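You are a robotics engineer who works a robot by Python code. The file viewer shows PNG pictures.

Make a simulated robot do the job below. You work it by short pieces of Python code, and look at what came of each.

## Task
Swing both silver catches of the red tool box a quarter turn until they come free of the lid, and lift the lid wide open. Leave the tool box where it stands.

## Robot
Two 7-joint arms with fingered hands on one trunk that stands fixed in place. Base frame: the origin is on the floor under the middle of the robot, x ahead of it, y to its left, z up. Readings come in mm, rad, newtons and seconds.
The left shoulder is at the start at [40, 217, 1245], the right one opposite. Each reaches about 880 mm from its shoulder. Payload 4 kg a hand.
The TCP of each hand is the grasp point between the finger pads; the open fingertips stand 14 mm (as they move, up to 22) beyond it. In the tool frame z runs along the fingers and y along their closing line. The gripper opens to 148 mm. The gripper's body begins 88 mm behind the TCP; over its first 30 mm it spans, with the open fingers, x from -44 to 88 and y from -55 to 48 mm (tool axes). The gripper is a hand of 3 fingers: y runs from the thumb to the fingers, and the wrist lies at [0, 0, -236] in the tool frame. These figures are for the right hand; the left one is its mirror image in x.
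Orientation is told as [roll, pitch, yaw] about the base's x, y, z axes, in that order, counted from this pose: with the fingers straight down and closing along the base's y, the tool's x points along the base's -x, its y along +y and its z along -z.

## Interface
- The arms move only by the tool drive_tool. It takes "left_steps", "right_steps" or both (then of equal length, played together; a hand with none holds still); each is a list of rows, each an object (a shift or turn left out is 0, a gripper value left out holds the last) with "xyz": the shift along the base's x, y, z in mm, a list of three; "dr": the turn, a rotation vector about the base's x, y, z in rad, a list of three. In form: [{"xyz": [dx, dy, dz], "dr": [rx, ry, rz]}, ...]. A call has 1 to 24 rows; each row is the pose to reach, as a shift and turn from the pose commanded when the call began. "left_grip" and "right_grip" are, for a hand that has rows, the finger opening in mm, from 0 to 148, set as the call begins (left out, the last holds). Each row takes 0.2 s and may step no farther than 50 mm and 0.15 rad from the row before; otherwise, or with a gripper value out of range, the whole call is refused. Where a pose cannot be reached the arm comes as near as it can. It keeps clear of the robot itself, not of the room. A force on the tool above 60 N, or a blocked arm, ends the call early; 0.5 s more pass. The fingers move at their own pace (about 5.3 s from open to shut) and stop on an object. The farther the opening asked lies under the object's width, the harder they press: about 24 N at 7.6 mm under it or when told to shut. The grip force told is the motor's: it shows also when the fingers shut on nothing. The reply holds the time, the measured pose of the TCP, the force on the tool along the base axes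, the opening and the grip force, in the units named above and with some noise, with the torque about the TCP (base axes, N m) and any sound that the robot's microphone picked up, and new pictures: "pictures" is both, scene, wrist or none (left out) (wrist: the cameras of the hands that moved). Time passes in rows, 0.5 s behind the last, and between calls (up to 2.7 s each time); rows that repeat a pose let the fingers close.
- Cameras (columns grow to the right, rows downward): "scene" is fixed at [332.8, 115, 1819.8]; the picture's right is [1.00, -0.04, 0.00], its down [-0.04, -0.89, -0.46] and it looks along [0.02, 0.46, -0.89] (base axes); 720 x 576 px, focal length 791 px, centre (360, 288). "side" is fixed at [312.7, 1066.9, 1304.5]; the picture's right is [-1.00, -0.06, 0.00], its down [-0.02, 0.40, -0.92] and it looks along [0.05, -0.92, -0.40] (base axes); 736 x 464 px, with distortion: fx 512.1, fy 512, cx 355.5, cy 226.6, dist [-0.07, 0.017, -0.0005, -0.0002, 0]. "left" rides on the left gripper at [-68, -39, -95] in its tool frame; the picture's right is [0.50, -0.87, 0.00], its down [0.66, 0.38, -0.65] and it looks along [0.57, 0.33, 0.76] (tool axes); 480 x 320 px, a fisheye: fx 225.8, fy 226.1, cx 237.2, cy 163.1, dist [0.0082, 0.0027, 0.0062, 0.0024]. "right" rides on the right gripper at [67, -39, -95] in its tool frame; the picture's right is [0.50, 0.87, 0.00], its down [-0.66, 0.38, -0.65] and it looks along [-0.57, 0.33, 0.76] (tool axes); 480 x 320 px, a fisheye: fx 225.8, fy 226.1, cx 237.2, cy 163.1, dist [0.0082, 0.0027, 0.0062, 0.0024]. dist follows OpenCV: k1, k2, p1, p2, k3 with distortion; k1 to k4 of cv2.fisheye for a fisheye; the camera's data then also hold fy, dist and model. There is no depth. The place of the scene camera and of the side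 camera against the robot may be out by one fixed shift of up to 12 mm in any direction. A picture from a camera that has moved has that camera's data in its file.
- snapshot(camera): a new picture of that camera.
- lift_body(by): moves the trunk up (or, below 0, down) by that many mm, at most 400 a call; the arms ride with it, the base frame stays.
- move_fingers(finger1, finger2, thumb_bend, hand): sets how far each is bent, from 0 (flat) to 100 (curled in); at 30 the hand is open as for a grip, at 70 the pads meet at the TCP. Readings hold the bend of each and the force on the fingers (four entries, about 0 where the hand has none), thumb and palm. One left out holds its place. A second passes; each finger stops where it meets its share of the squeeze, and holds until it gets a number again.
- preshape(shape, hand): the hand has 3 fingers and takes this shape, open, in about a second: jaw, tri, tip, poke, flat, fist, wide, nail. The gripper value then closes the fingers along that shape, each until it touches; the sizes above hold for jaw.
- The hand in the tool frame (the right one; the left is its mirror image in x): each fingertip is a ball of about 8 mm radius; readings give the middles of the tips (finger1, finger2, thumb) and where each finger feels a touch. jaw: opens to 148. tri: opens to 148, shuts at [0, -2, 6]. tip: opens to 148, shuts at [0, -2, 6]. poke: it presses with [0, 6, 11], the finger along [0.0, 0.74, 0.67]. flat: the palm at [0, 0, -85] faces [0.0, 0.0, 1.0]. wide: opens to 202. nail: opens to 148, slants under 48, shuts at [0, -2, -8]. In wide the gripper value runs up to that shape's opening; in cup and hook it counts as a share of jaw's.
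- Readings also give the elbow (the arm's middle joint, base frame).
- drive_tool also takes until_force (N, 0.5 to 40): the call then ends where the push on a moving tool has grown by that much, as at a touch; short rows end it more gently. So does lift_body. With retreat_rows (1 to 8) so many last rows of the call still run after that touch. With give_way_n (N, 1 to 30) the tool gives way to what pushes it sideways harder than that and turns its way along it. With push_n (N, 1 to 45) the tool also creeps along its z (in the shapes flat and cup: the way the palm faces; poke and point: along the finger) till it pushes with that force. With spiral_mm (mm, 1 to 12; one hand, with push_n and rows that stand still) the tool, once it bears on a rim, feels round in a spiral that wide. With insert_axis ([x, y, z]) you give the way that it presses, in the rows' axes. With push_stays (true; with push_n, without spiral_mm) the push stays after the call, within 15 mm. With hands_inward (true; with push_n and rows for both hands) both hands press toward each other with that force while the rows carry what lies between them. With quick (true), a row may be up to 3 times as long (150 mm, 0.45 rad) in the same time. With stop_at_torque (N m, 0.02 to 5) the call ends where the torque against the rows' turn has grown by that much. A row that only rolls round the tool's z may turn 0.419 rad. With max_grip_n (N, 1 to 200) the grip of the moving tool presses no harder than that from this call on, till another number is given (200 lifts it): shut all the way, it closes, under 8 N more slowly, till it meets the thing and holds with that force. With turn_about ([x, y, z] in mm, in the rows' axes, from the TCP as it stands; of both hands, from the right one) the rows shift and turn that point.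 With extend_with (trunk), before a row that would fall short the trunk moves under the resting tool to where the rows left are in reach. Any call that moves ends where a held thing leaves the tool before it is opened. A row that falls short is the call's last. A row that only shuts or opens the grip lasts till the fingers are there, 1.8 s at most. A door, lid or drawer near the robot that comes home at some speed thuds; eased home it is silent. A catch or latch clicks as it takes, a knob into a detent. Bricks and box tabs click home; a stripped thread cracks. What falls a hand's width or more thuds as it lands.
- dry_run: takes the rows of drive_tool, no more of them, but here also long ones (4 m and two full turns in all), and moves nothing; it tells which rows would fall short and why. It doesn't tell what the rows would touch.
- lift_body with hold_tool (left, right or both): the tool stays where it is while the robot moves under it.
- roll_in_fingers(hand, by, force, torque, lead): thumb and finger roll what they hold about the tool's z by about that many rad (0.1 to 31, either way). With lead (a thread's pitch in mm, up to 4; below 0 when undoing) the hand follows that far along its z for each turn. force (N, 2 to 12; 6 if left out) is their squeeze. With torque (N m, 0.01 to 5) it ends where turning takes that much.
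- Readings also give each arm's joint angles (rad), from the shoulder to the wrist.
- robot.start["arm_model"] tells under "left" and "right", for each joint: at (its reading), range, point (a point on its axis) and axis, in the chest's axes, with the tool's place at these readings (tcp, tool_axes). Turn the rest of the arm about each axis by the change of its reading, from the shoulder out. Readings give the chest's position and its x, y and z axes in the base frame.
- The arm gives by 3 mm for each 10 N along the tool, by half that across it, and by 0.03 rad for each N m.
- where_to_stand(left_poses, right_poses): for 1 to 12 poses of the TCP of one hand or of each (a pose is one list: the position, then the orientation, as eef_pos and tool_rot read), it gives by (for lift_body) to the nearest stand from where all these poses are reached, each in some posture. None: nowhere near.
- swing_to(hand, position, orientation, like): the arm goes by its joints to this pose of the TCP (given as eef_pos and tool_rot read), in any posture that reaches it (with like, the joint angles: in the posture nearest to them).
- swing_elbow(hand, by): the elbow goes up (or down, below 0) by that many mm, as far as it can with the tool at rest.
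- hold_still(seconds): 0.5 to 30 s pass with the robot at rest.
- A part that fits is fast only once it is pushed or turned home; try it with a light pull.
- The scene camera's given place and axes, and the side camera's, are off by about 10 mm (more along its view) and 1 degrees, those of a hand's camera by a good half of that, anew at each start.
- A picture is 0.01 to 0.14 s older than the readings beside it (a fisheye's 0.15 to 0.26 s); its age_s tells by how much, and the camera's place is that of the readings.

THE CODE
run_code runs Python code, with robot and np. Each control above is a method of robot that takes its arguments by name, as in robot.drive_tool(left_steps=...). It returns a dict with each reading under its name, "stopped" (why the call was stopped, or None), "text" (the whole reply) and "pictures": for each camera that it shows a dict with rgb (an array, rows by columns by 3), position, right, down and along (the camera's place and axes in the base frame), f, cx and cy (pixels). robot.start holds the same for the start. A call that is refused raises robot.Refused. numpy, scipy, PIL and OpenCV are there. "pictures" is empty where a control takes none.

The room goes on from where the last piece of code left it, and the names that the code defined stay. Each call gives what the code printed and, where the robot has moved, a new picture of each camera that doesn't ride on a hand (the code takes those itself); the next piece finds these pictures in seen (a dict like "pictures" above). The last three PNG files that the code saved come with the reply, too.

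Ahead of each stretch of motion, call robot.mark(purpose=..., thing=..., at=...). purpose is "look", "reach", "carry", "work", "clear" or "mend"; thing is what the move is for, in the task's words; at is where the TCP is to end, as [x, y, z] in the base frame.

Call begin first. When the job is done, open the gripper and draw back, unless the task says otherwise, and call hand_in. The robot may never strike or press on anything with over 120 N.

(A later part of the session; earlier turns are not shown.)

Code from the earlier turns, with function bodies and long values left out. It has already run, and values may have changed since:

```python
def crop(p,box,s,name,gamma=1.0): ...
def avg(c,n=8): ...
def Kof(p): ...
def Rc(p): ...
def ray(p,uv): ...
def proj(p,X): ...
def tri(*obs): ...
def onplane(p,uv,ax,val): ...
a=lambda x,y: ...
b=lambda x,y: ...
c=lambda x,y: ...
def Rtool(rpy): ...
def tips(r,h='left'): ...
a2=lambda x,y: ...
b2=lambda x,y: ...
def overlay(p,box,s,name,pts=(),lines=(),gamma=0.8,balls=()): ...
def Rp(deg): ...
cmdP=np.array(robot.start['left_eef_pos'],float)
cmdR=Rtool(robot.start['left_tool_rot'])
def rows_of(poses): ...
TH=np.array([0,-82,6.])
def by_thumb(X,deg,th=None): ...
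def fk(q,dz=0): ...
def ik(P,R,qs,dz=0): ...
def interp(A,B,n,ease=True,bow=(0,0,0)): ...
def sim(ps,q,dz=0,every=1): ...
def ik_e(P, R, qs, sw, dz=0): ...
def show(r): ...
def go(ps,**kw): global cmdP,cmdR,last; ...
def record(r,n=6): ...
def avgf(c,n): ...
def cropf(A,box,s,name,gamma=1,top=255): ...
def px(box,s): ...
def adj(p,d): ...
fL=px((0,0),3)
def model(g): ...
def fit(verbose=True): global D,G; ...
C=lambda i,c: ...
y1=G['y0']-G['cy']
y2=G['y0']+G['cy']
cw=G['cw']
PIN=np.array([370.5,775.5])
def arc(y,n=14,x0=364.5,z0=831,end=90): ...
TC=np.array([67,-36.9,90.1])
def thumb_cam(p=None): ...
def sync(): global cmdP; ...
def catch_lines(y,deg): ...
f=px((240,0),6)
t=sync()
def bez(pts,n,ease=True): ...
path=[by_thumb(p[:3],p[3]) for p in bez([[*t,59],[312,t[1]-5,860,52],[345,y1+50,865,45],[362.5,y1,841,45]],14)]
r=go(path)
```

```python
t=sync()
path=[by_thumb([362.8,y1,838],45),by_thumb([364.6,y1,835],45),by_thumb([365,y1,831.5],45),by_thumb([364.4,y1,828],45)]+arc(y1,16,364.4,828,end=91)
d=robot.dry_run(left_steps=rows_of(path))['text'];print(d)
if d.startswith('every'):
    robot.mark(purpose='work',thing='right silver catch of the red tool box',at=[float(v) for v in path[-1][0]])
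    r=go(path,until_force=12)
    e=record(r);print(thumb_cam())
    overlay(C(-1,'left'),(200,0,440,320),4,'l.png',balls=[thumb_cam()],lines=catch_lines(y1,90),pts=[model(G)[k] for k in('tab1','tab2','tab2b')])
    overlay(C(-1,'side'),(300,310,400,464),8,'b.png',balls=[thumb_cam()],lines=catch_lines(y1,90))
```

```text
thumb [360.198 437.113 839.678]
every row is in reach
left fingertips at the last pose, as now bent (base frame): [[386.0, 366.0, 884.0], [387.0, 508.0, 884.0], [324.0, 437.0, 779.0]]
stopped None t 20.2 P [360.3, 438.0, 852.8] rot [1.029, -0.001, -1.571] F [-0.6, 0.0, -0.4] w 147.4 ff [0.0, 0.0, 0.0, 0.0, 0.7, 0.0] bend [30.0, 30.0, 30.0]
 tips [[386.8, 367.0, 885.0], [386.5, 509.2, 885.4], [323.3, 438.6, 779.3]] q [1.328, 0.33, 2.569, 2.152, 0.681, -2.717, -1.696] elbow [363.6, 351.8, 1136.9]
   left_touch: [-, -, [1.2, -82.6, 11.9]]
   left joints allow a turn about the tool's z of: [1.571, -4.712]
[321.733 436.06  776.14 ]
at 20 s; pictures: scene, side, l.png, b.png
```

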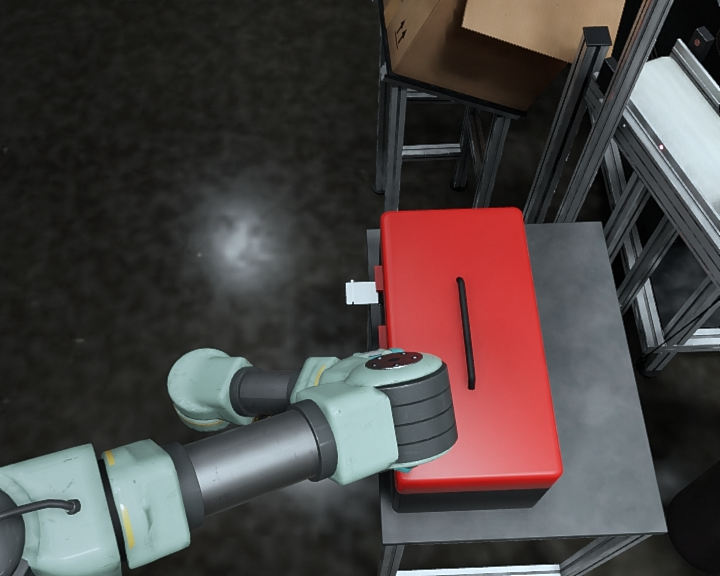

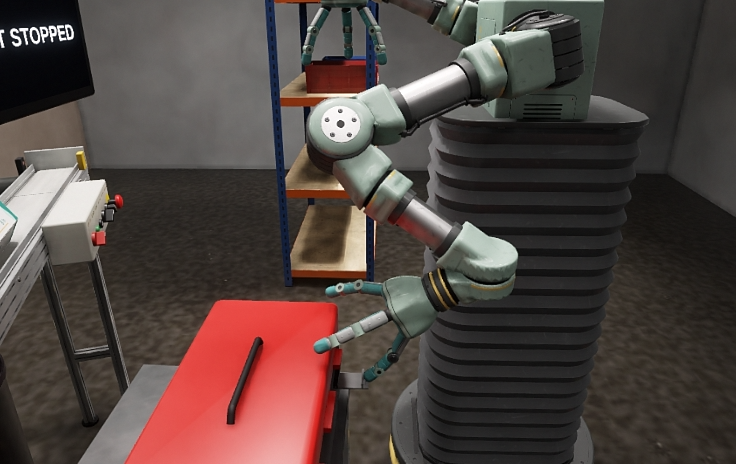

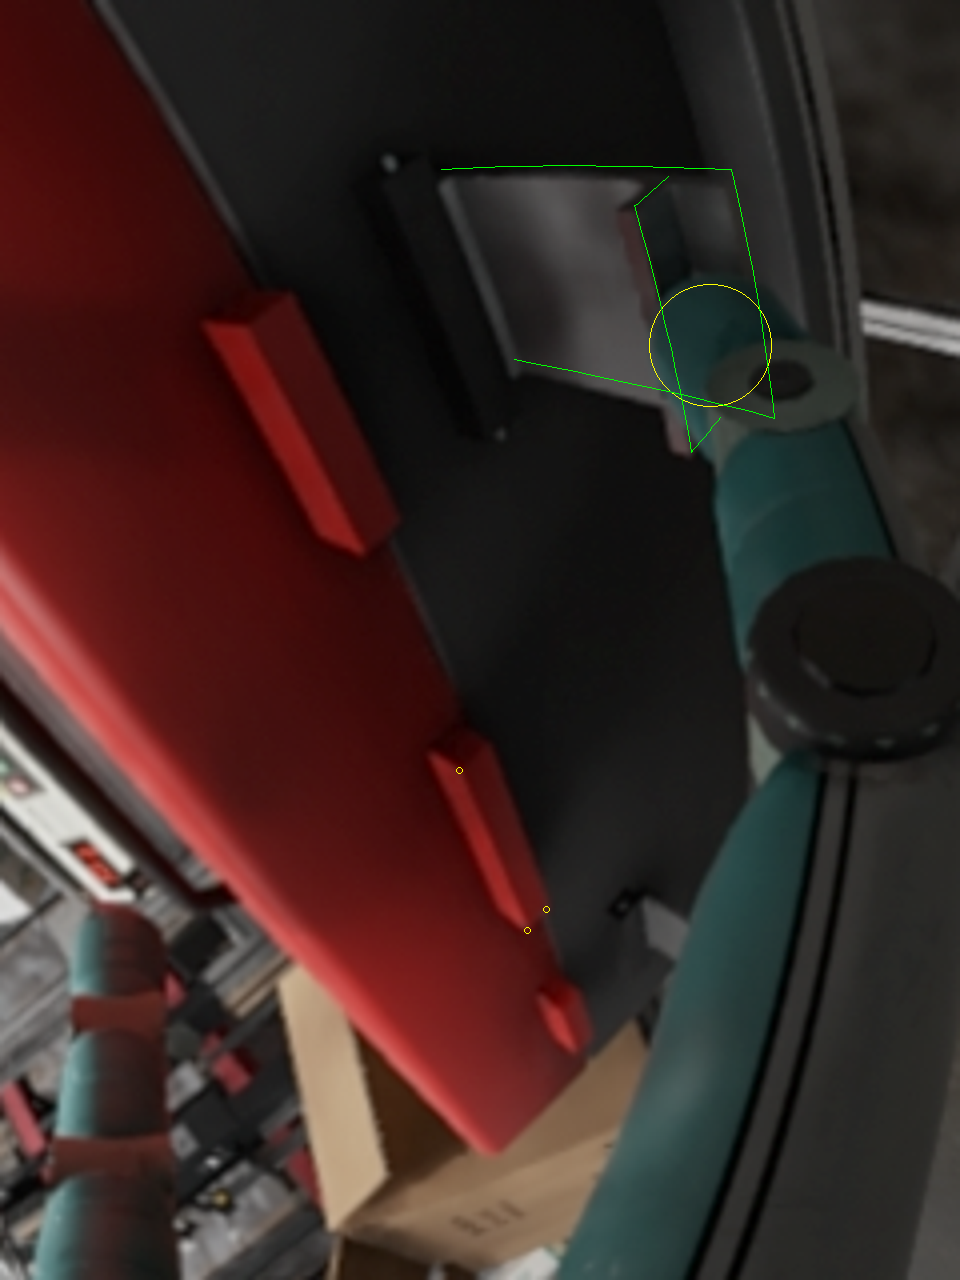

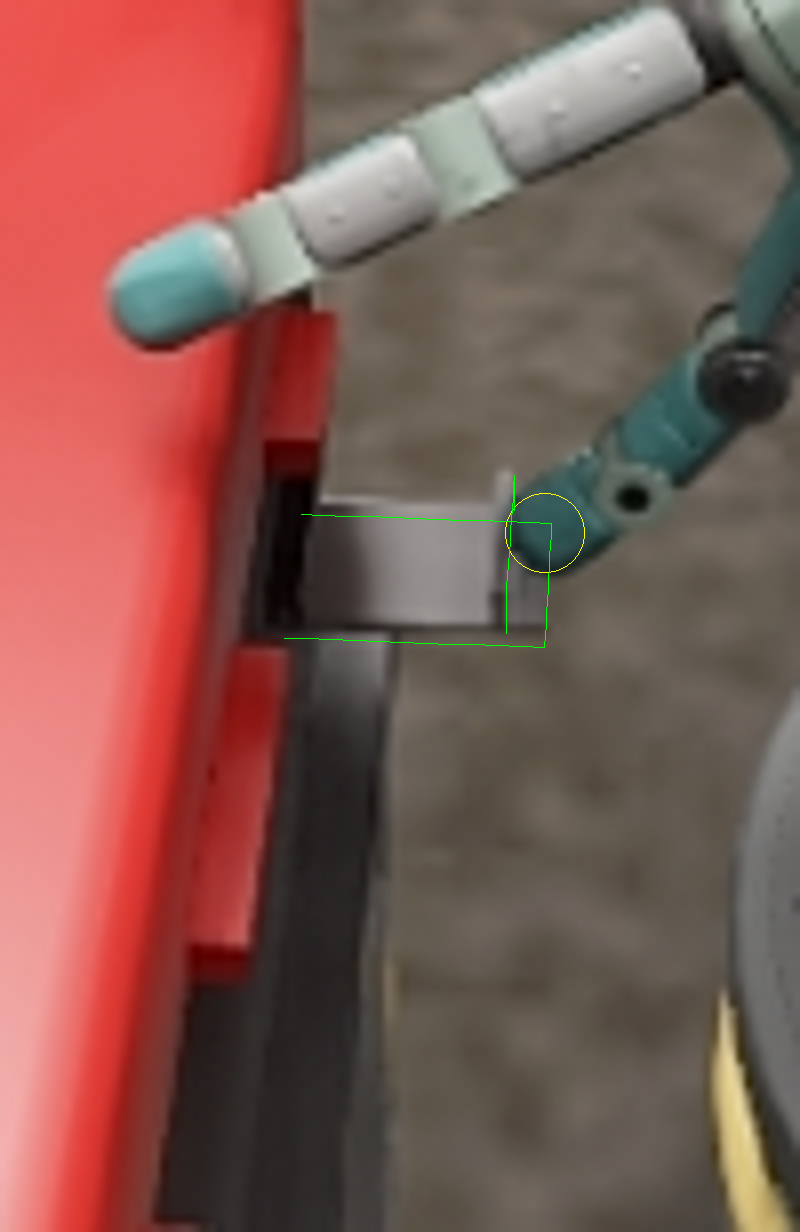

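```python
f=px((200,0),4)
print('plate inner root',onplane(C(-1,'left'),f(452,179),1,y1-cw),'tip',onplane(C(-1,'left'),f(718,182),1,y1-cw),'hook',onplane(C(-1,'left'),f(631,208),1,y1-cw))
print('tab',[onplane(C(-1,'left'),f(*q),1,G['y0']-35.1) for q in [(427,752),(459,765),(489,737),(458,725)]])
print('lug',[onplane(C(-1,'left'),f(*q),1,y1-cw-2) for q in [(203,322),(250,329),(292,293),(250,291)]])
HG=np.array([578.,805.]); YL=538.
def lidpt(u,v,phi):
    a=np.radians(phi); return np.array([HG[0]-u*np.cos(a)+v*np.sin(a),YL,HG[1]+u*np.sin(a)+v*np.cos(a)])
TH100=np.array([0,-58,6.])
def lift_pose(phi):
    p=np.interp(phi,[0,8,30,60,80,110],[68,68,56,38,30,25])
    zt=np.interp(phi,[0,4,12,60,80,110],[1.7,1.7,-6,-34,-38,-42])   # where the tab's edge lies along the thumb
    R=Rp(p); return lidpt(214,0,phi)-R@np.array([0,-50,zt]),R
t=sync()
p1=[by_thumb(p[:3],p[3]) for p in bez([[*t,59],[314,t[1]+3,800,59],[318,YL-25,785,64],[330,YL,775,68]],10)]
p2=[by_thumb([365,YL,793.5],68,TH100)]
p3=[lift_pose(a) for a in [0,5,10,20,30,40,50,60,70,80,90,100,110]]
for P,R in p3: print(P,P+R@TH100)
print(robot.dry_run(left_steps=rows_of(p1+p2+p3))['text'])
q=sim(p1+p2+p3,np.array(last['left_joint angles']),every=2)
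```

```text
plate inner root [365.77  418.265 767.716] tip [321.094 418.265 767.584] hook [328.698 418.265 776.081]
tab [array([372.94 , 513.122, 813.082]), array([365.077, 513.122, 811.647]), array([364.567, 513.122, 803.454]), array([372.162, 513.122, 804.747])]
lug [array([372.777, 416.265, 812.673]), array([360.808, 416.265, 812.925]), array([361.843, 416.265, 804.578]), array([371.44 , 416.265, 804.792])]
thumb [321.733 436.06  776.14 ]
[381.154 538.    851.996] [364.99  538.    795.972]
[382.861 538.    870.287] [366.697 538.    814.262]
[390.609 538.    886.557] [373.381 538.    830.85 ]
[410.169 538.    917.017] [387.724 538.    863.201]
[434.309 538.    944.225] [406.85  538.    892.786]
[463.314 538.    966.503] [430.629 538.    918.216]
[495.977 538.    983.405] [458.423 538.    938.799]
[531.333 538.    994.32 ] [489.322 538.    953.884]
[ 566.391  538.    1004.209] [521.661 538.    966.801]
[ 603.141  538.    1007.84 ] [555.911 538.    973.644]
[ 640.678  538.    1008.109] [592.474 538.    975.301]
[ 678.094  538.    1001.848] [628.956 538.    970.456]
[714.258 538.    989.16 ] [664.228 538.    959.211]
left hand would fall short: row 24 (row 24: the arm is stretched; short by 15.0 mm and 0.017 rad; no clear posture reaches the last pose from here; it does with the tool turned by [0.332, -0.367, 0.157] rad about the base axes; with extend_with the robot looks for a place from which the rows are in reach)
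left fingertips at the last pose, as now bent (base frame): [[755.0, 468.0, 1004.0], [756.0, 610.0, 1004.0], [644.0, 539.0, 951.0]]
[357. 439. 856.] [ 1.32  0.33  2.56  2.15  0.69 -2.73 -1.68] 0.0 elbow [ 364.  351. 1138.] wrist [154. 439. 977.]
[353. 460. 863.] [ 1.33  0.4   2.54  2.11  0.67 -2.76 -1.66] 0.0 elbow [ 356.  374. 1143.] wrist [147. 460. 979.]
[351. 499. 862.] [ 1.3   0.48  2.53  1.98  0.64 -2.76 -1.62] 0.0 elbow [ 338.  402. 1138.] wrist [140. 499. 966.]
[353. 529. 856.] [ 1.26  0.54  2.54  1.85  0.63 -2.74 -1.58] 0.0 elbow [ 322.  420. 1128.] wrist [137. 529. 949.]
[355. 538. 853.] [ 1.24  0.56  2.55  1.8   0.63 -2.73 -1.58] 0.0 elbow [ 316.  425. 1123.] wrist [137. 538. 941.]
[381. 538. 852.] [ 1.23  0.49  2.51  1.77  0.64 -2.64 -1.57] 0.0 elbow [ 330.  404. 1119.] wrist [163. 538. 940.]
[391. 538. 887.] [ 1.34  0.46  2.42  1.86  0.6  -2.65 -1.54] 0.0 elbow [ 345.  398. 1150.] wrist [174. 538. 979.]
[434. 538. 944.] [ 1.43  0.23  2.06  1.96  0.4  -2.42 -1.37] 0.0 elbow [ 385.  325. 1181.] wrist [ 239.  538. 1076.]
[496. 538. 983.] [ 1.41  0.06  1.72  1.84  0.1  -2.17 -1.13] 0.0 elbow [ 398.  268. 1184.] wrist [ 332.  538. 1153.]
[ 566.  538. 1004.] [ 1.4   0.04  1.5   1.53 -0.16 -1.97 -0.87] 0.0 elbow [ 400.  261. 1187.] wrist [ 435.  538. 1200.]
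[ 641.  538. 1008.] [ 1.41  0.13  1.38  1.08 -0.32 -1.79 -0.62] 0.0 elbow [ 395.  293. 1193.] wrist [ 529.  538. 1216.]
[714. 538. 989.] [ 1.46  0.43  1.2   0.19 -0.48 -1.39 -0.27] 10.6 elbow [ 360.  395. 1220.] wrist [ 603.  531. 1202.]
at 20 s; pictures: scene, side
```

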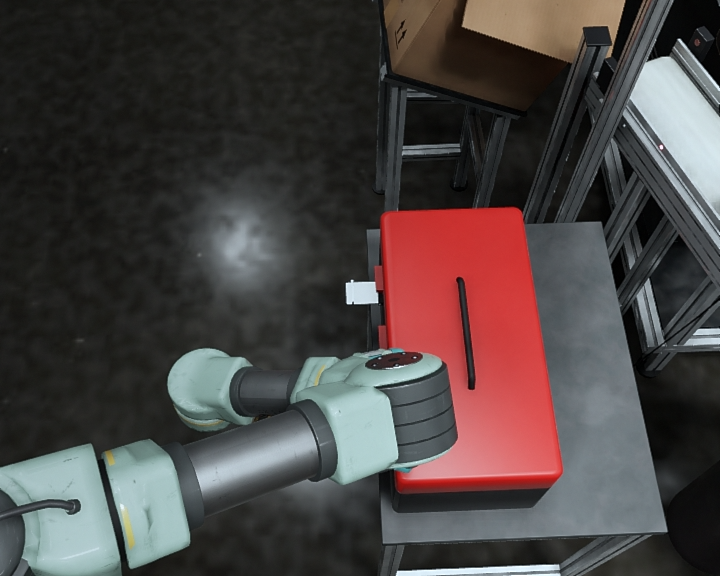

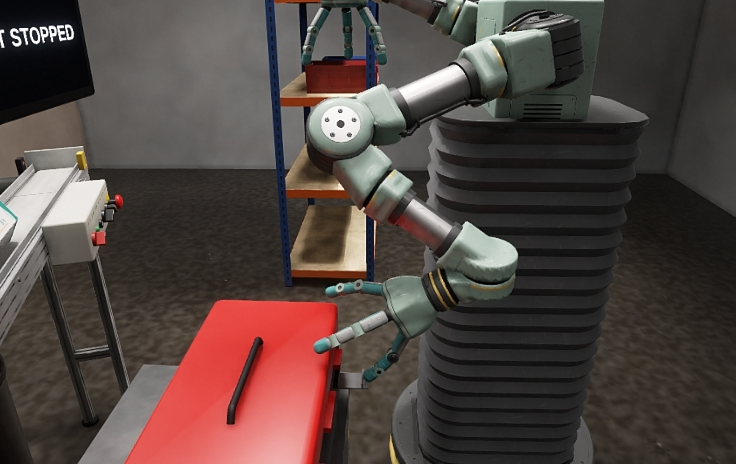

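```python
robot.mark(purpose='reach',thing='lid of the red tool box',at=[float(v) for v in p2[0][0]])
r=go(p1)
e=record(r,3); t=sync()
Tg=by_thumb([364.5,YL,793],68,TH100)
r=go(interp((cmdP,cmdR),Tg,9),left_grip=100,until_force=3)
e=record(r)
TH0=np.array([-0.2,-82.1,5.2])
def thumb_now(): return thumb_cam()+Rtool(last['left_tool_rot'])@(np.array(last['left_fingertips'][2])-TH0)
print(last['left_fingertips'],thumb_now())
overlay(C(-1,'left'),(0,0,480,320),3,'l.png',balls=[thumb_now()],pts=[model(G)[k] for k in('tab1','tab2','tab2b')])
overlay(C(-1,'side'),(280,330,430,464),8,'b.png',balls=[thumb_now()])
```

```text
stopped None t 22.7 P [357.4, 538.4, 855.9] rot [1.185, -0.003, -1.58] F [-1.0, -0.1, 0.4] w 147.4 ff [0.0, 0.0, 0.1, 0.0, 0.0, 0.0] bend [30.0, 30.0, 30.0]
 tips [[378.0, 467.3, 892.0], [378.9, 609.5, 892.0], [332.3, 539.1, 777.6]] q [1.258, 0.578, 2.553, 1.812, 0.592, -2.735, -1.604] elbow [312.7, 427.9, 1131.5]
   left joints allow a turn about the tool's z of: [1.571, -4.538]
thumb [330.799 536.737 773.709]
stopped None t 26.3 P [381.8, 539.5, 852.9] rot [1.183, -0.002, -1.578] F [-0.2, -0.8, -0.2] w 98.3 ff [0.1, 0.0, 0.1, 0.0, 0.0, 0.1] bend [43.0, 43.0, 44.0]
 tips [[398.0, 489.4, 877.0], [398.9, 589.7, 877.4], [365.6, 540.3, 797.1]] q [1.253, 0.506, 2.51, 1.775, 0.6, -2.641, -1.588] elbow [328.1, 410.5, 1123.9]
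   left joints allow a turn about the tool's z of: [1.745, -4.712]
[[-50.0, 28.5, 6.2], [50.3, 29.1, 6.2], [0.8, -57.8, 6.1]] [367.24  539.083 793.667]
at 26 s; pictures: scene, side, l.png, b.png
```

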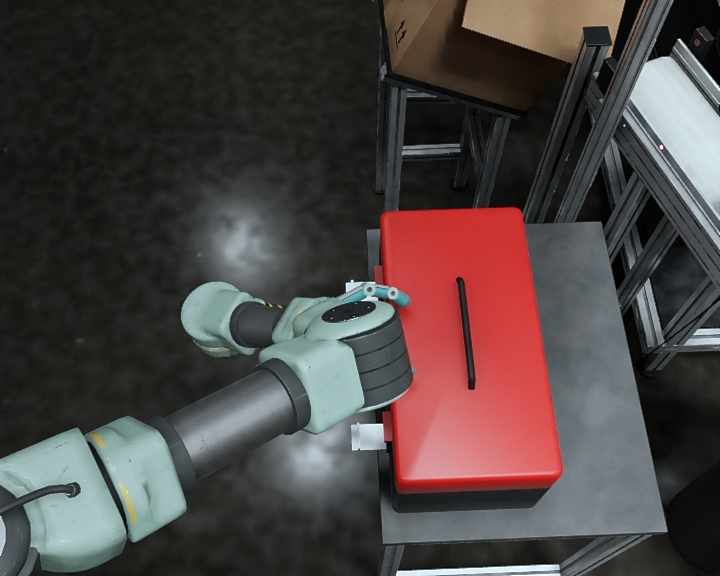

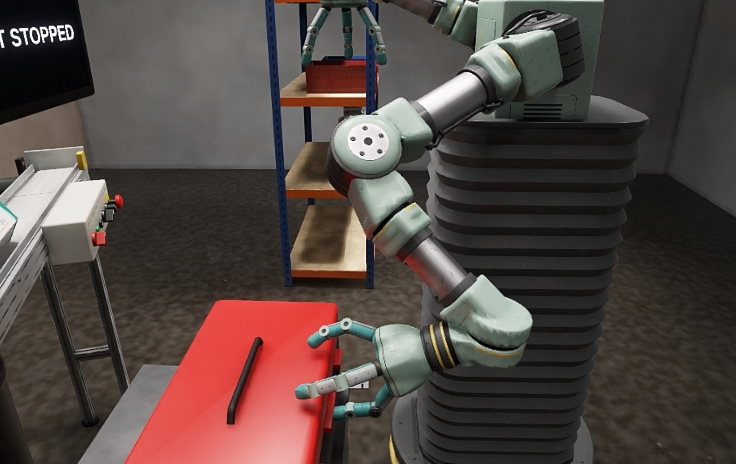

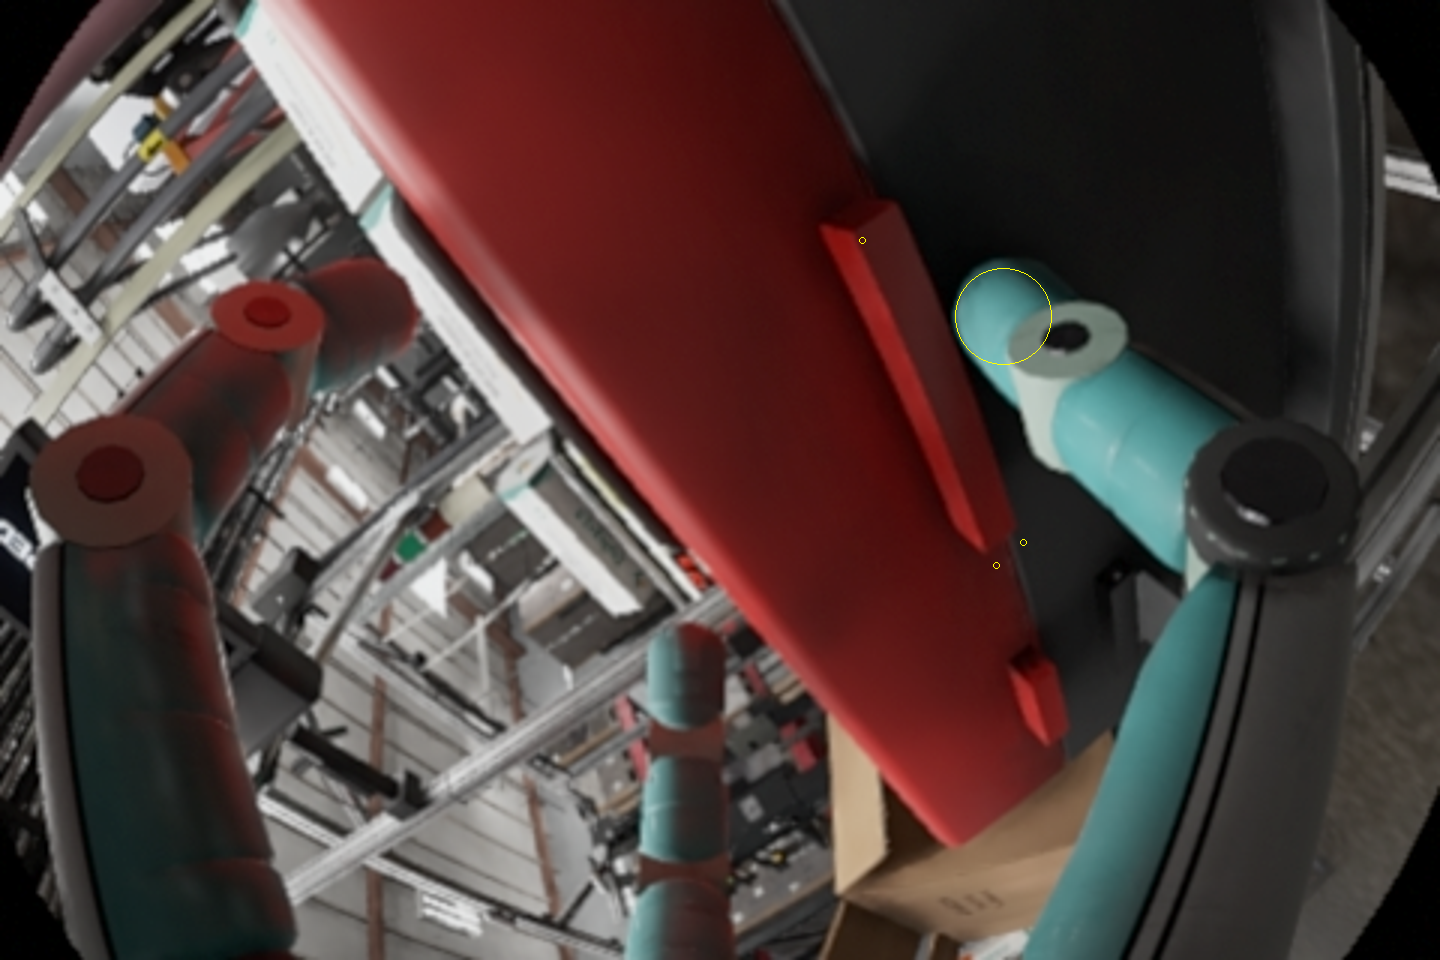

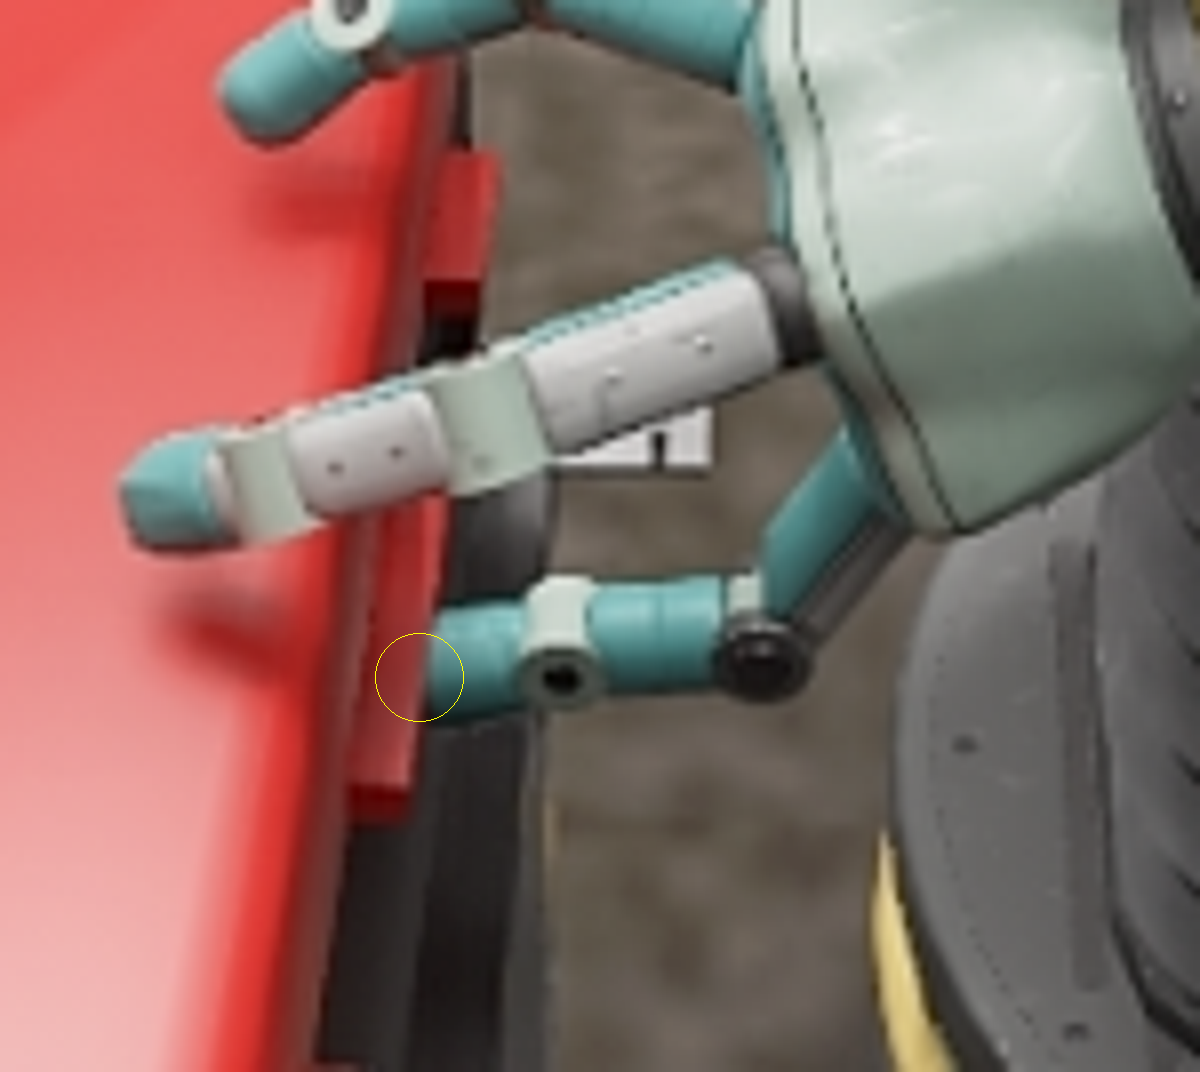

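```python
f=px((280,330),8)
Rn=Rtool(last['left_tool_rot']); Pn=thumb_now()-Rn@TH100
for n,q_,dy in (('k1',(560,678),8),('k2',(762,660),9),('base',(885,470),0)):
    X=onplane(C(-1,'side'),f(*q_),1,539+dy); print(n,X,(X-Pn)@Rn)
for n,u1,u2 in (('k1',f(560,678),fL(1066,337)),('k2',f(762,660),fL(1274,480))):
    X=tri((C(-1,'side'),u1),(C(-1,'left'),u2));print(n,X,(X[0]-Pn)@Rn)
def thumb_y(z): return -50-0.3*max(0,8-z)*0.85
def lift_pose(phi):
    p=np.interp(phi,[0,8,30,60,80,110],[68,68,56,38,30,25])
    zt=np.interp(phi,[0,4,12,60,80,110],[1.7,1.7,-6,-30,-34,-38])
    R=Rp(p); return lidpt(214,0,phi)-R@np.array([0,thumb_y(zt)+1.5,zt]),R
path=[lift_pose(a) for a in [0,1.2,2.4,3.6,4.8,6,7.2,8.4,9.6,10.8,12]]
print(cmdP,[P.round(1).tolist() for P,R in path])
robot.mark(purpose='work',thing='lid of the red tool box',at=[float(v) for v in path[-1][0]])
r=go(path,until_force=12)
e=record(r)
overlay(C(-1,'left'),(0,0,480,320),3,'l.png',balls=[thumb_now()],pts=[lidpt(214,0,12)+[0,dy,0] for dy in (-25,45)])
```

```text
k1 [342.286 547.    802.448] [  7.719 -59.314 -20.48 ]
k2 [308.183 548.    809.099] [  8.46  -66.054 -54.572]
base [288.404 539.    843.055] [ -0.75  -42.092 -85.655]
k1 (array([345.962, 535.763, 794.991]), [3.8, 3.8]) [ -3.476 -64.818 -14.173]
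k2 (array([310.939, 536.684, 799.615]), [2.8, 2.8]) [ -2.816 -73.781 -48.35 ]
[380.664 538.    849.024] [[381.2, 538.0, 852.1], [381.2, 538.0, 856.6], [381.4, 538.0, 861.1], [381.6, 538.0, 865.5], [382.7, 538.0, 869.9], [384.3, 538.0, 874.2], [386.0, 538.0, 878.5], [388.0, 538.0, 882.7], [390.4, 538.0, 886.7], [392.9, 538.0, 890.6], [395.5, 538.0, 894.5]]
stopped None t 29.0 P [395.1, 542.6, 898.7] rot [1.147, 0.004, -1.574] F [-3.4, 0.0, -2.3] w 99.9 ff [0.1, 0.0, 0.0, 0.1, 3.7, 0.0] bend [43.0, 43.0, 43.0]
 tips [[412.3, 492.5, 921.9], [412.9, 592.7, 922.9], [376.9, 543.7, 843.5]] q [1.386, 0.459, 2.374, 1.901, 0.546, -2.634, -1.548] elbow [349.5, 396.2, 1167.8]
   left_touch: [-, -, [-0.7, -52.7, 4.0]]
   left joints allow a turn about the tool's z of: [1.745, -5.061]
at 29 s; pictures: scene, side, l.png
```

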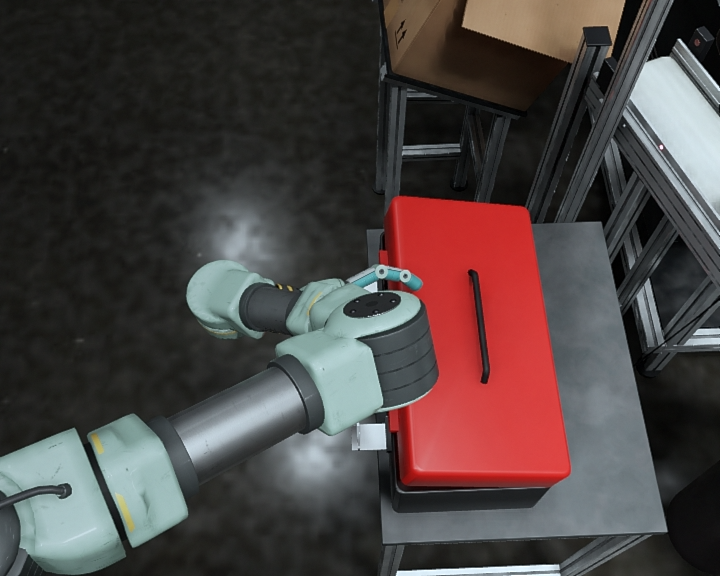

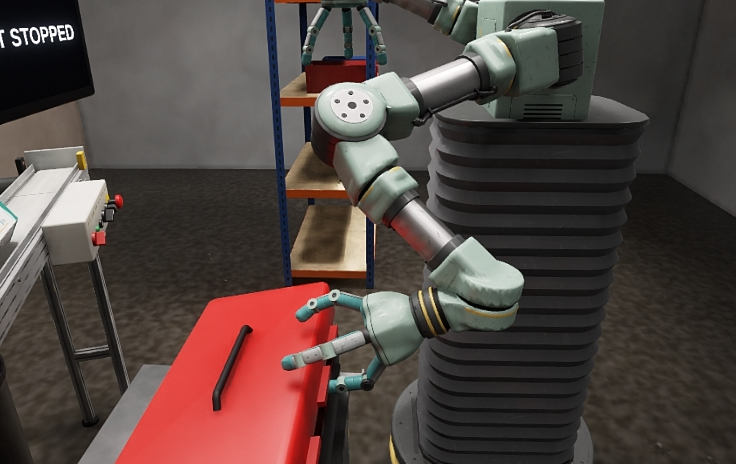

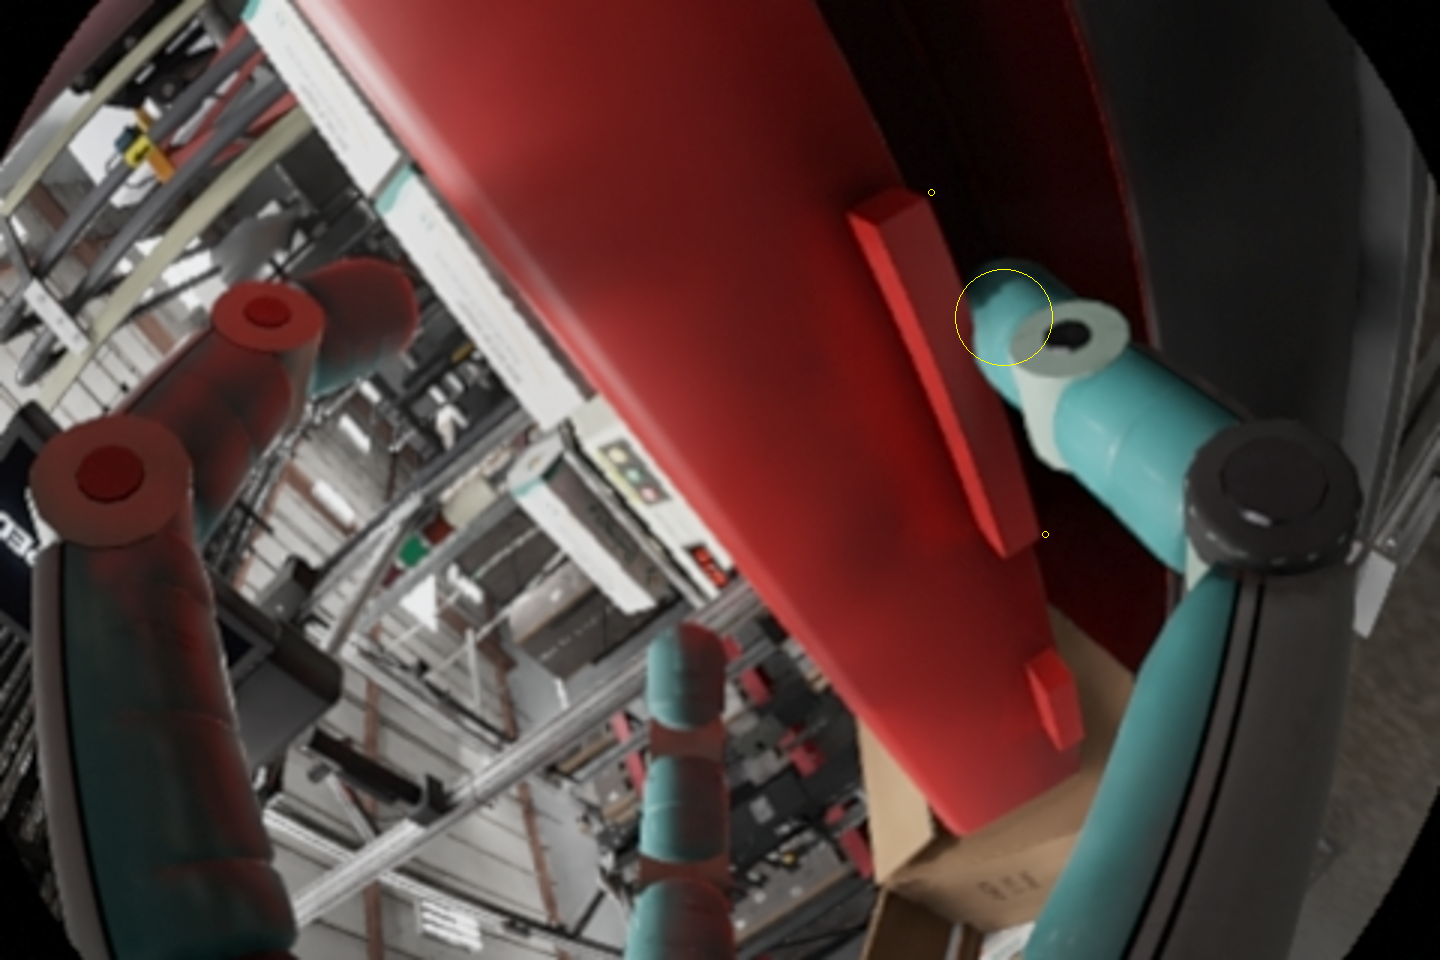

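```python
s=np.arange(1,17)/16; angs=12+(56-12)*(0.5*s+0.5*s*s*(3-2*s))
path=[lift_pose(a) for a in angs]
d=robot.dry_run(left_steps=rows_of(path))['text'];print(d)
if d.startswith('every'):
    robot.mark(purpose='work',thing='lid of the red tool box',at=[float(v) for v in path[-1][0]])
    r=go(path)
    e=record(r)
def lid_lines(phi):
    L=[];c4=[(0,0),(205,0),(205,52),(0,52)]
    ys=(349,747)
    def Q(uv,y): X=lidpt(*uv,phi);X[1]=y;return X
    for y in ys: L+=[(Q(c4[i],y),Q(c4[(i+1)%4],y)) for i in range(4)]
    L+=[(Q(c,ys[0]),Q(c,ys[1])) for c in c4]
    return L
overlay(C(-1,'left'),(0,0,480,320),3,'l.png',balls=[thumb_now()],pts=[lidpt(214,0,56)+[0,dy,0] for dy in (-25,45)])
overlay(C(-1,'side'),(100,180,450,464),4,'b.png',lines=lid_lines(56))
overlay(C(-1,'scene'),(330,120,700,560),3,'a.png',lines=lid_lines(56))
```

```text
every row is in reach
left fingertips at the last pose, as now bent (base frame): [[547.0, 490.0, 1017.0], [547.0, 590.0, 1017.0], [481.0, 541.0, 960.0]]
stopped None t 32.7 P [520.0, 540.1, 1001.4] rot [0.705, -0.003, -1.579] F [-0.6, -0.9, 0.3] w 100.6 ff [0.0, 0.0, 0.1, 0.0, 0.8, 0.0] bend [43.0, 43.0, 43.0]
 tips [[545.3, 489.9, 1015.3], [546.6, 590.2, 1015.4], [479.9, 541.1, 959.3]] q [1.435, 0.047, 1.625, 1.763, -0.003, -2.128, -1.044] elbow [399.7, 263.5, 1192.4]
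   left_touch: [-, -, [0.0, -53.9, -12.0]]
   left joints allow a turn about the tool's z of: [3.316, -5.236]
at 33 s; pictures: scene, side, l.png, b.png, a.png
```

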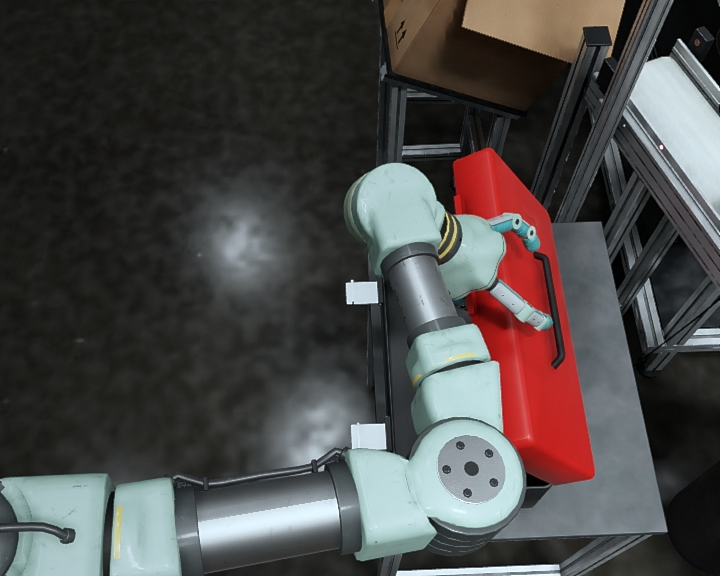

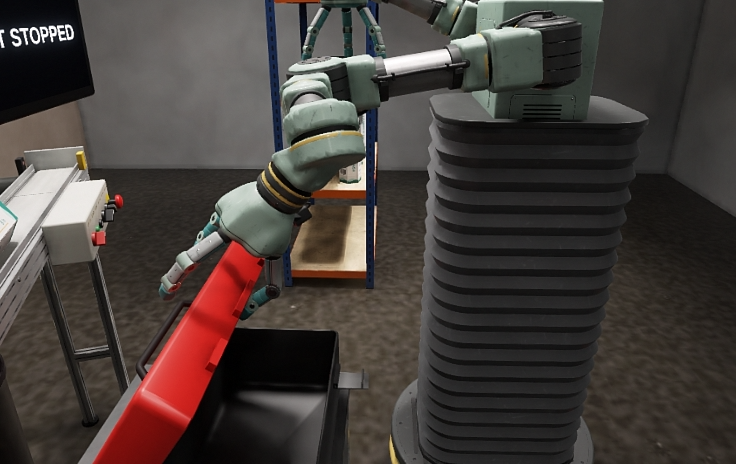

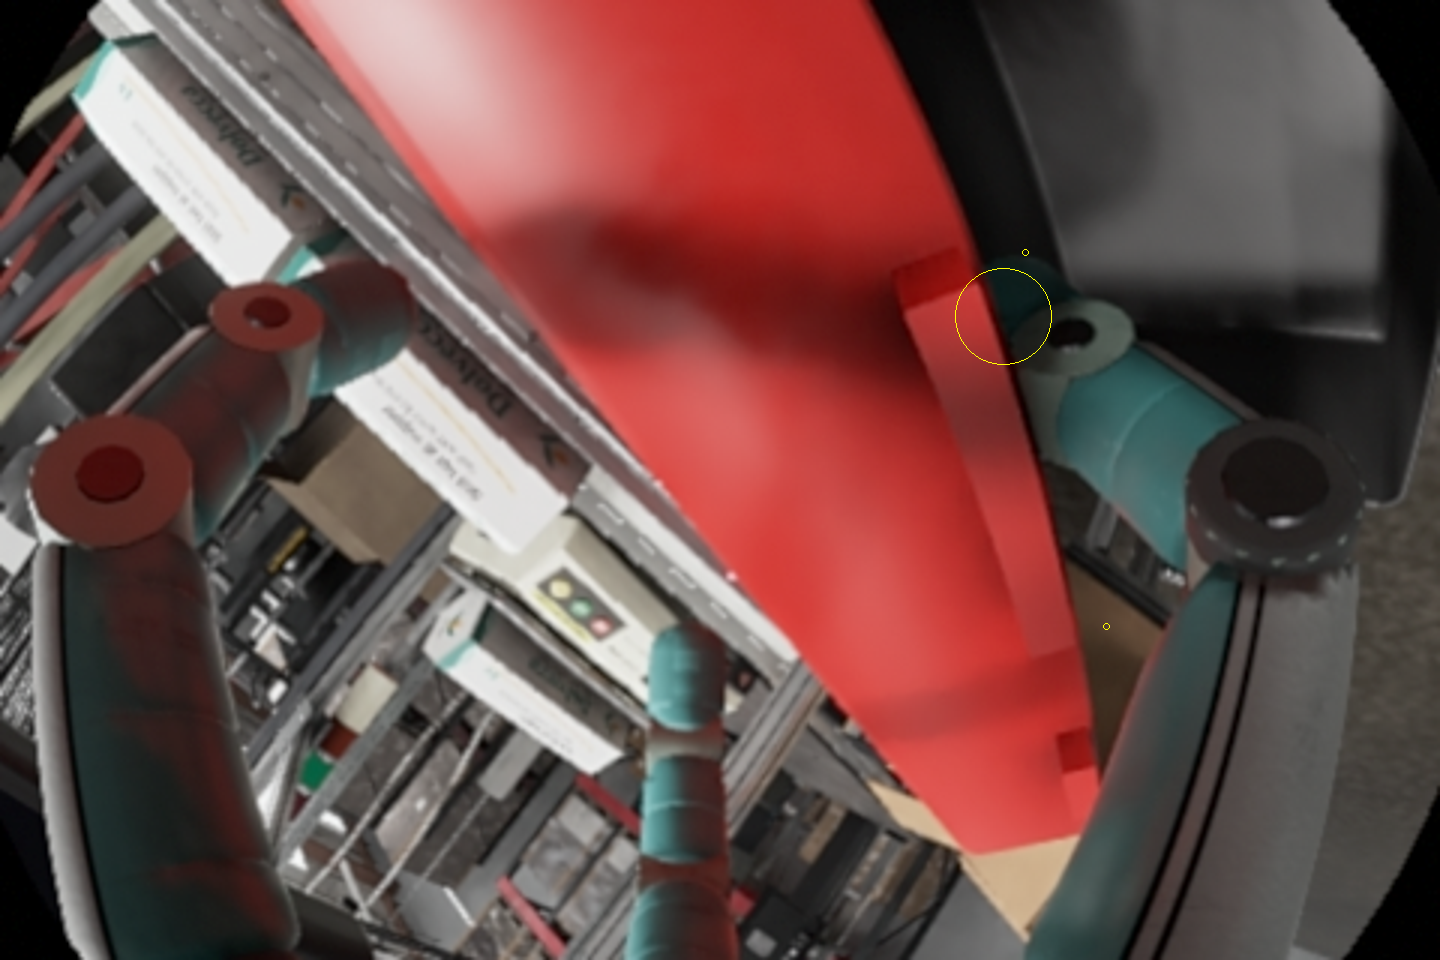

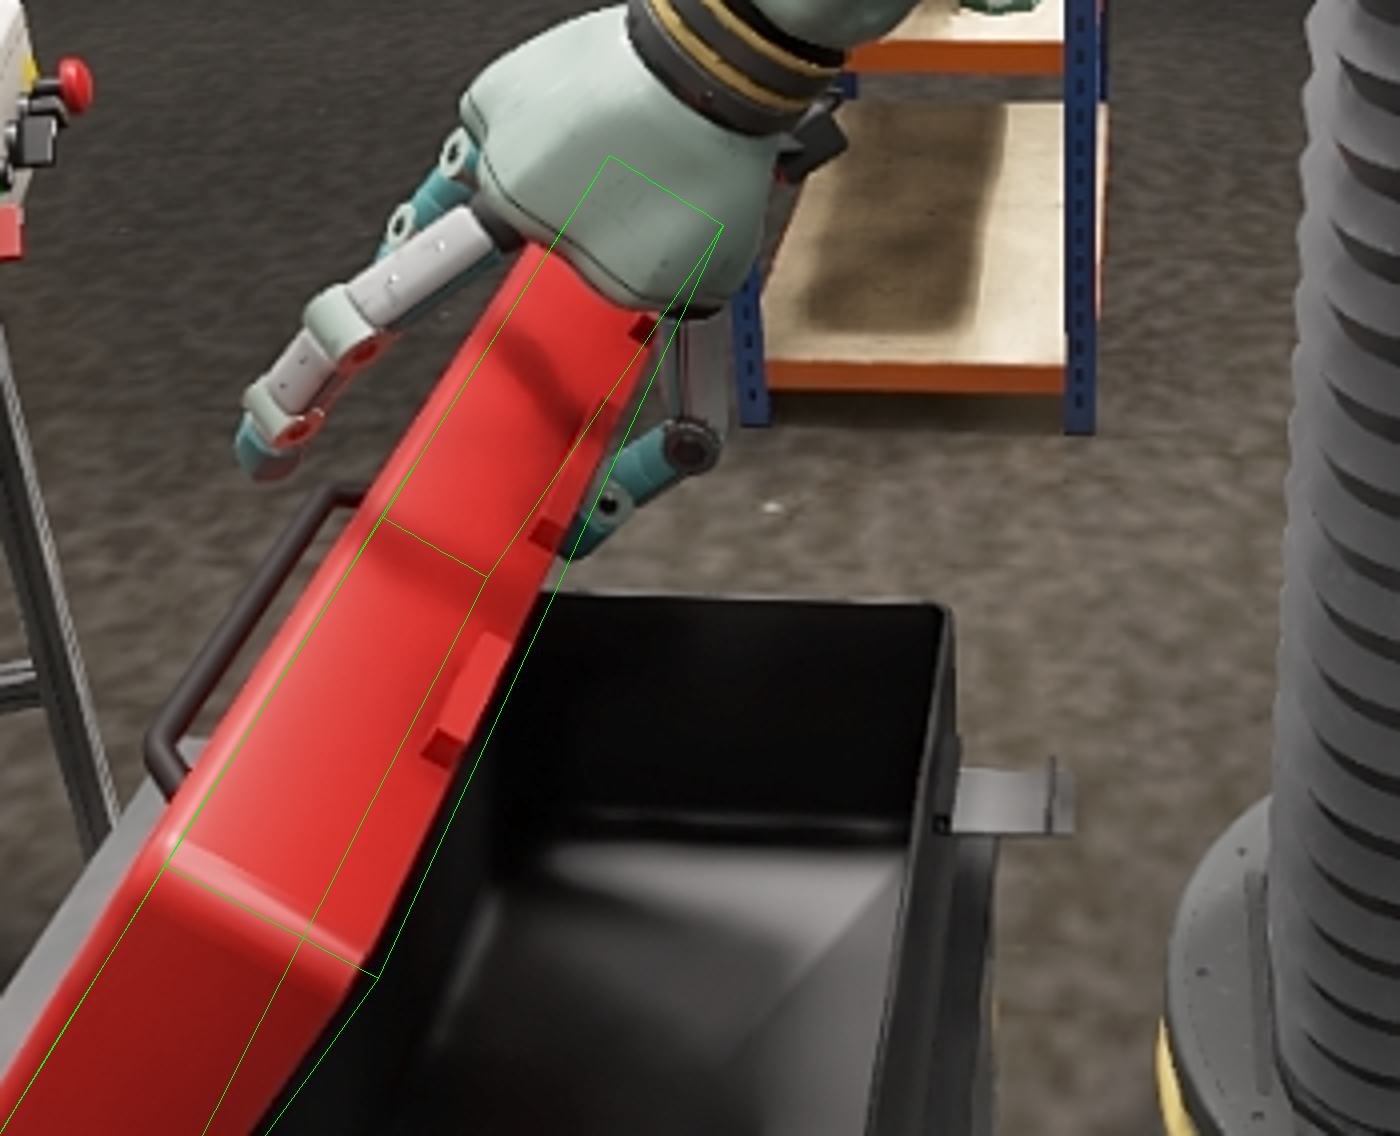

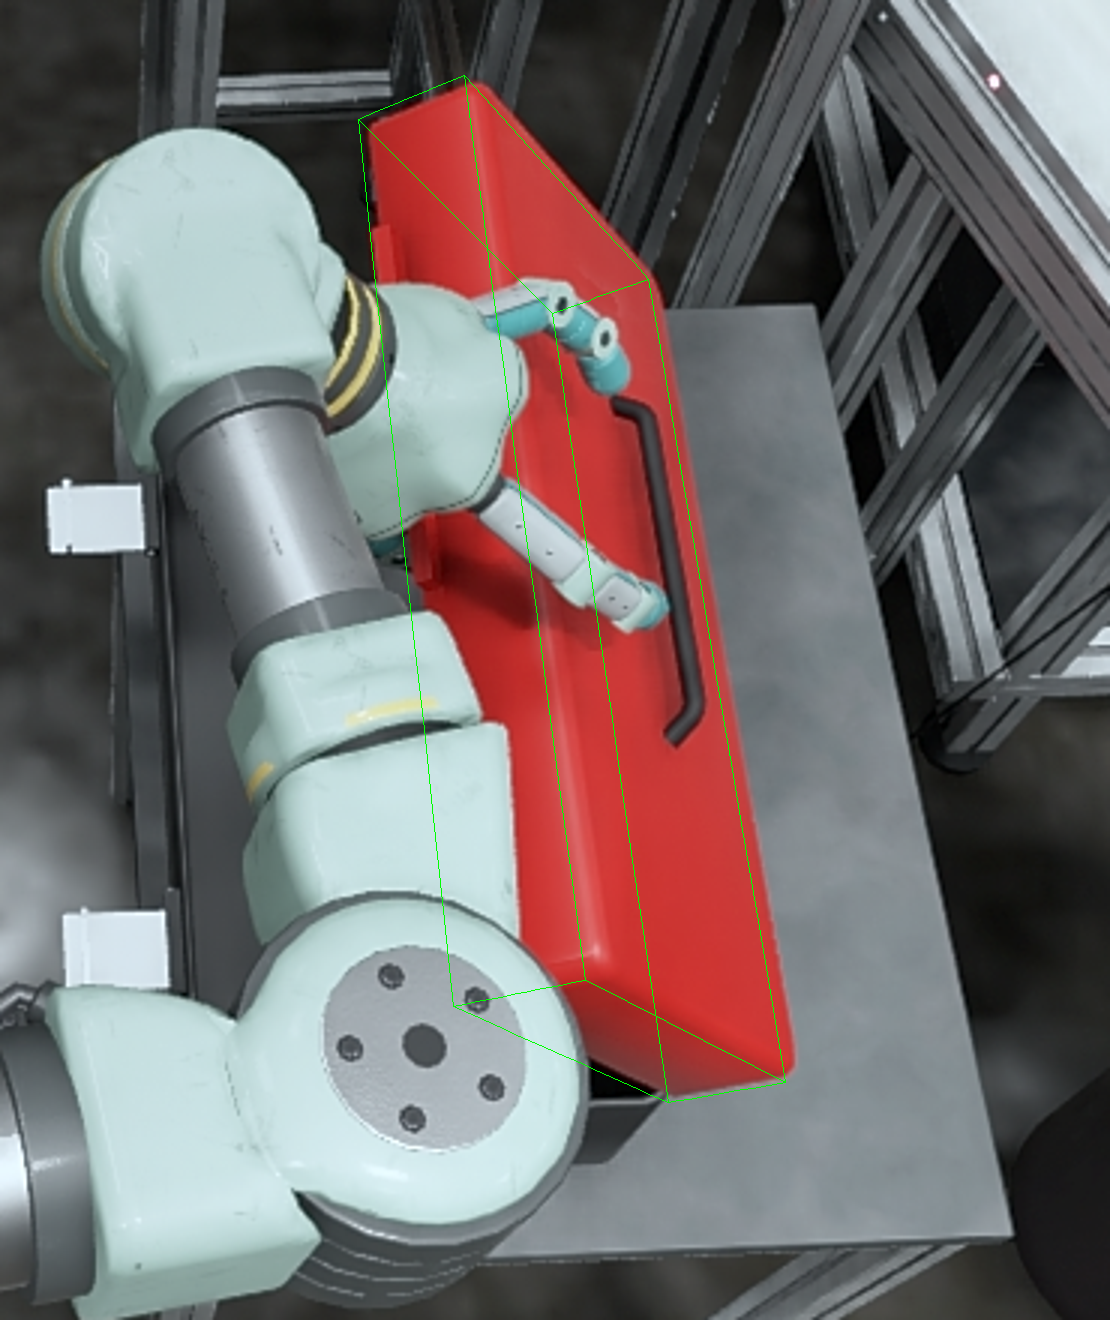

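```python
HG=np.array([581.,805.])
def cage_pose(phi,yB,zB,p):
    R=Rp(p); return lidpt(200,45.5,phi)-R@np.array([0,yB,zB]),R
b0=(lidpt(200,45.5,57.5)-cmdP)@cmdR; print(b0)
s=np.arange(1,15)/14; s=s*s*(3-2*s)
path=[cage_pose(57.5+(87-57.5)*u,b0[1]+(5-b0[1])*u,b0[2]+(-8-b0[2])*u,40.4+(24-40.4)*u) for u in s]
d=robot.dry_run(left_steps=rows_of(path))['text'];print(d)
if d.startswith('every'):
    robot.mark(purpose='work',thing='lid of the red tool box',at=[float(v) for v in path[-1][0]])
    r=go(path,left_grip=74)
    e=record(r)
crop(e['left'],(0,0,480,320),3,'l.png',0.8)
overlay(C(-1,'side'),(0,180,400,464),3,'b.png',lines=lid_lines(87))
overlay(C(-1,'scene'),(330,100,720,560),3,'a.png',lines=lid_lines(87))
```

```text
[ 0.    -6.693 -5.237]
every row is in reach
left fingertips at the last pose, as now bent (base frame): [[644.0, 490.0, 1008.0], [645.0, 590.0, 1008.0], [565.0, 541.0, 972.0]]
stopped None t 35.9 P [616.2, 540.9, 1000.3] rot [0.421, -0.001, -1.574] F [2.0, -0.5, 1.3] w 74.6 ff [0.8, 0.1, 0.0, 0.0, 0.1, 0.0] bend [50.0, 50.0, 50.0]
 tips [[638.4, 501.3, 1005.0], [639.1, 579.8, 1004.9], [577.4, 541.2, 976.4]] q [1.414, 0.115, 1.388, 1.148, -0.346, -1.874, -0.623] elbow [396.1, 289.5, 1196.5]
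   left_touch: [[-44.0, 17.5, -4.5], -, -]
   left joints allow a turn about the tool's z of: [3.316, -4.014]
at 36 s; pictures: scene, side, l.png, b.png, a.png
```

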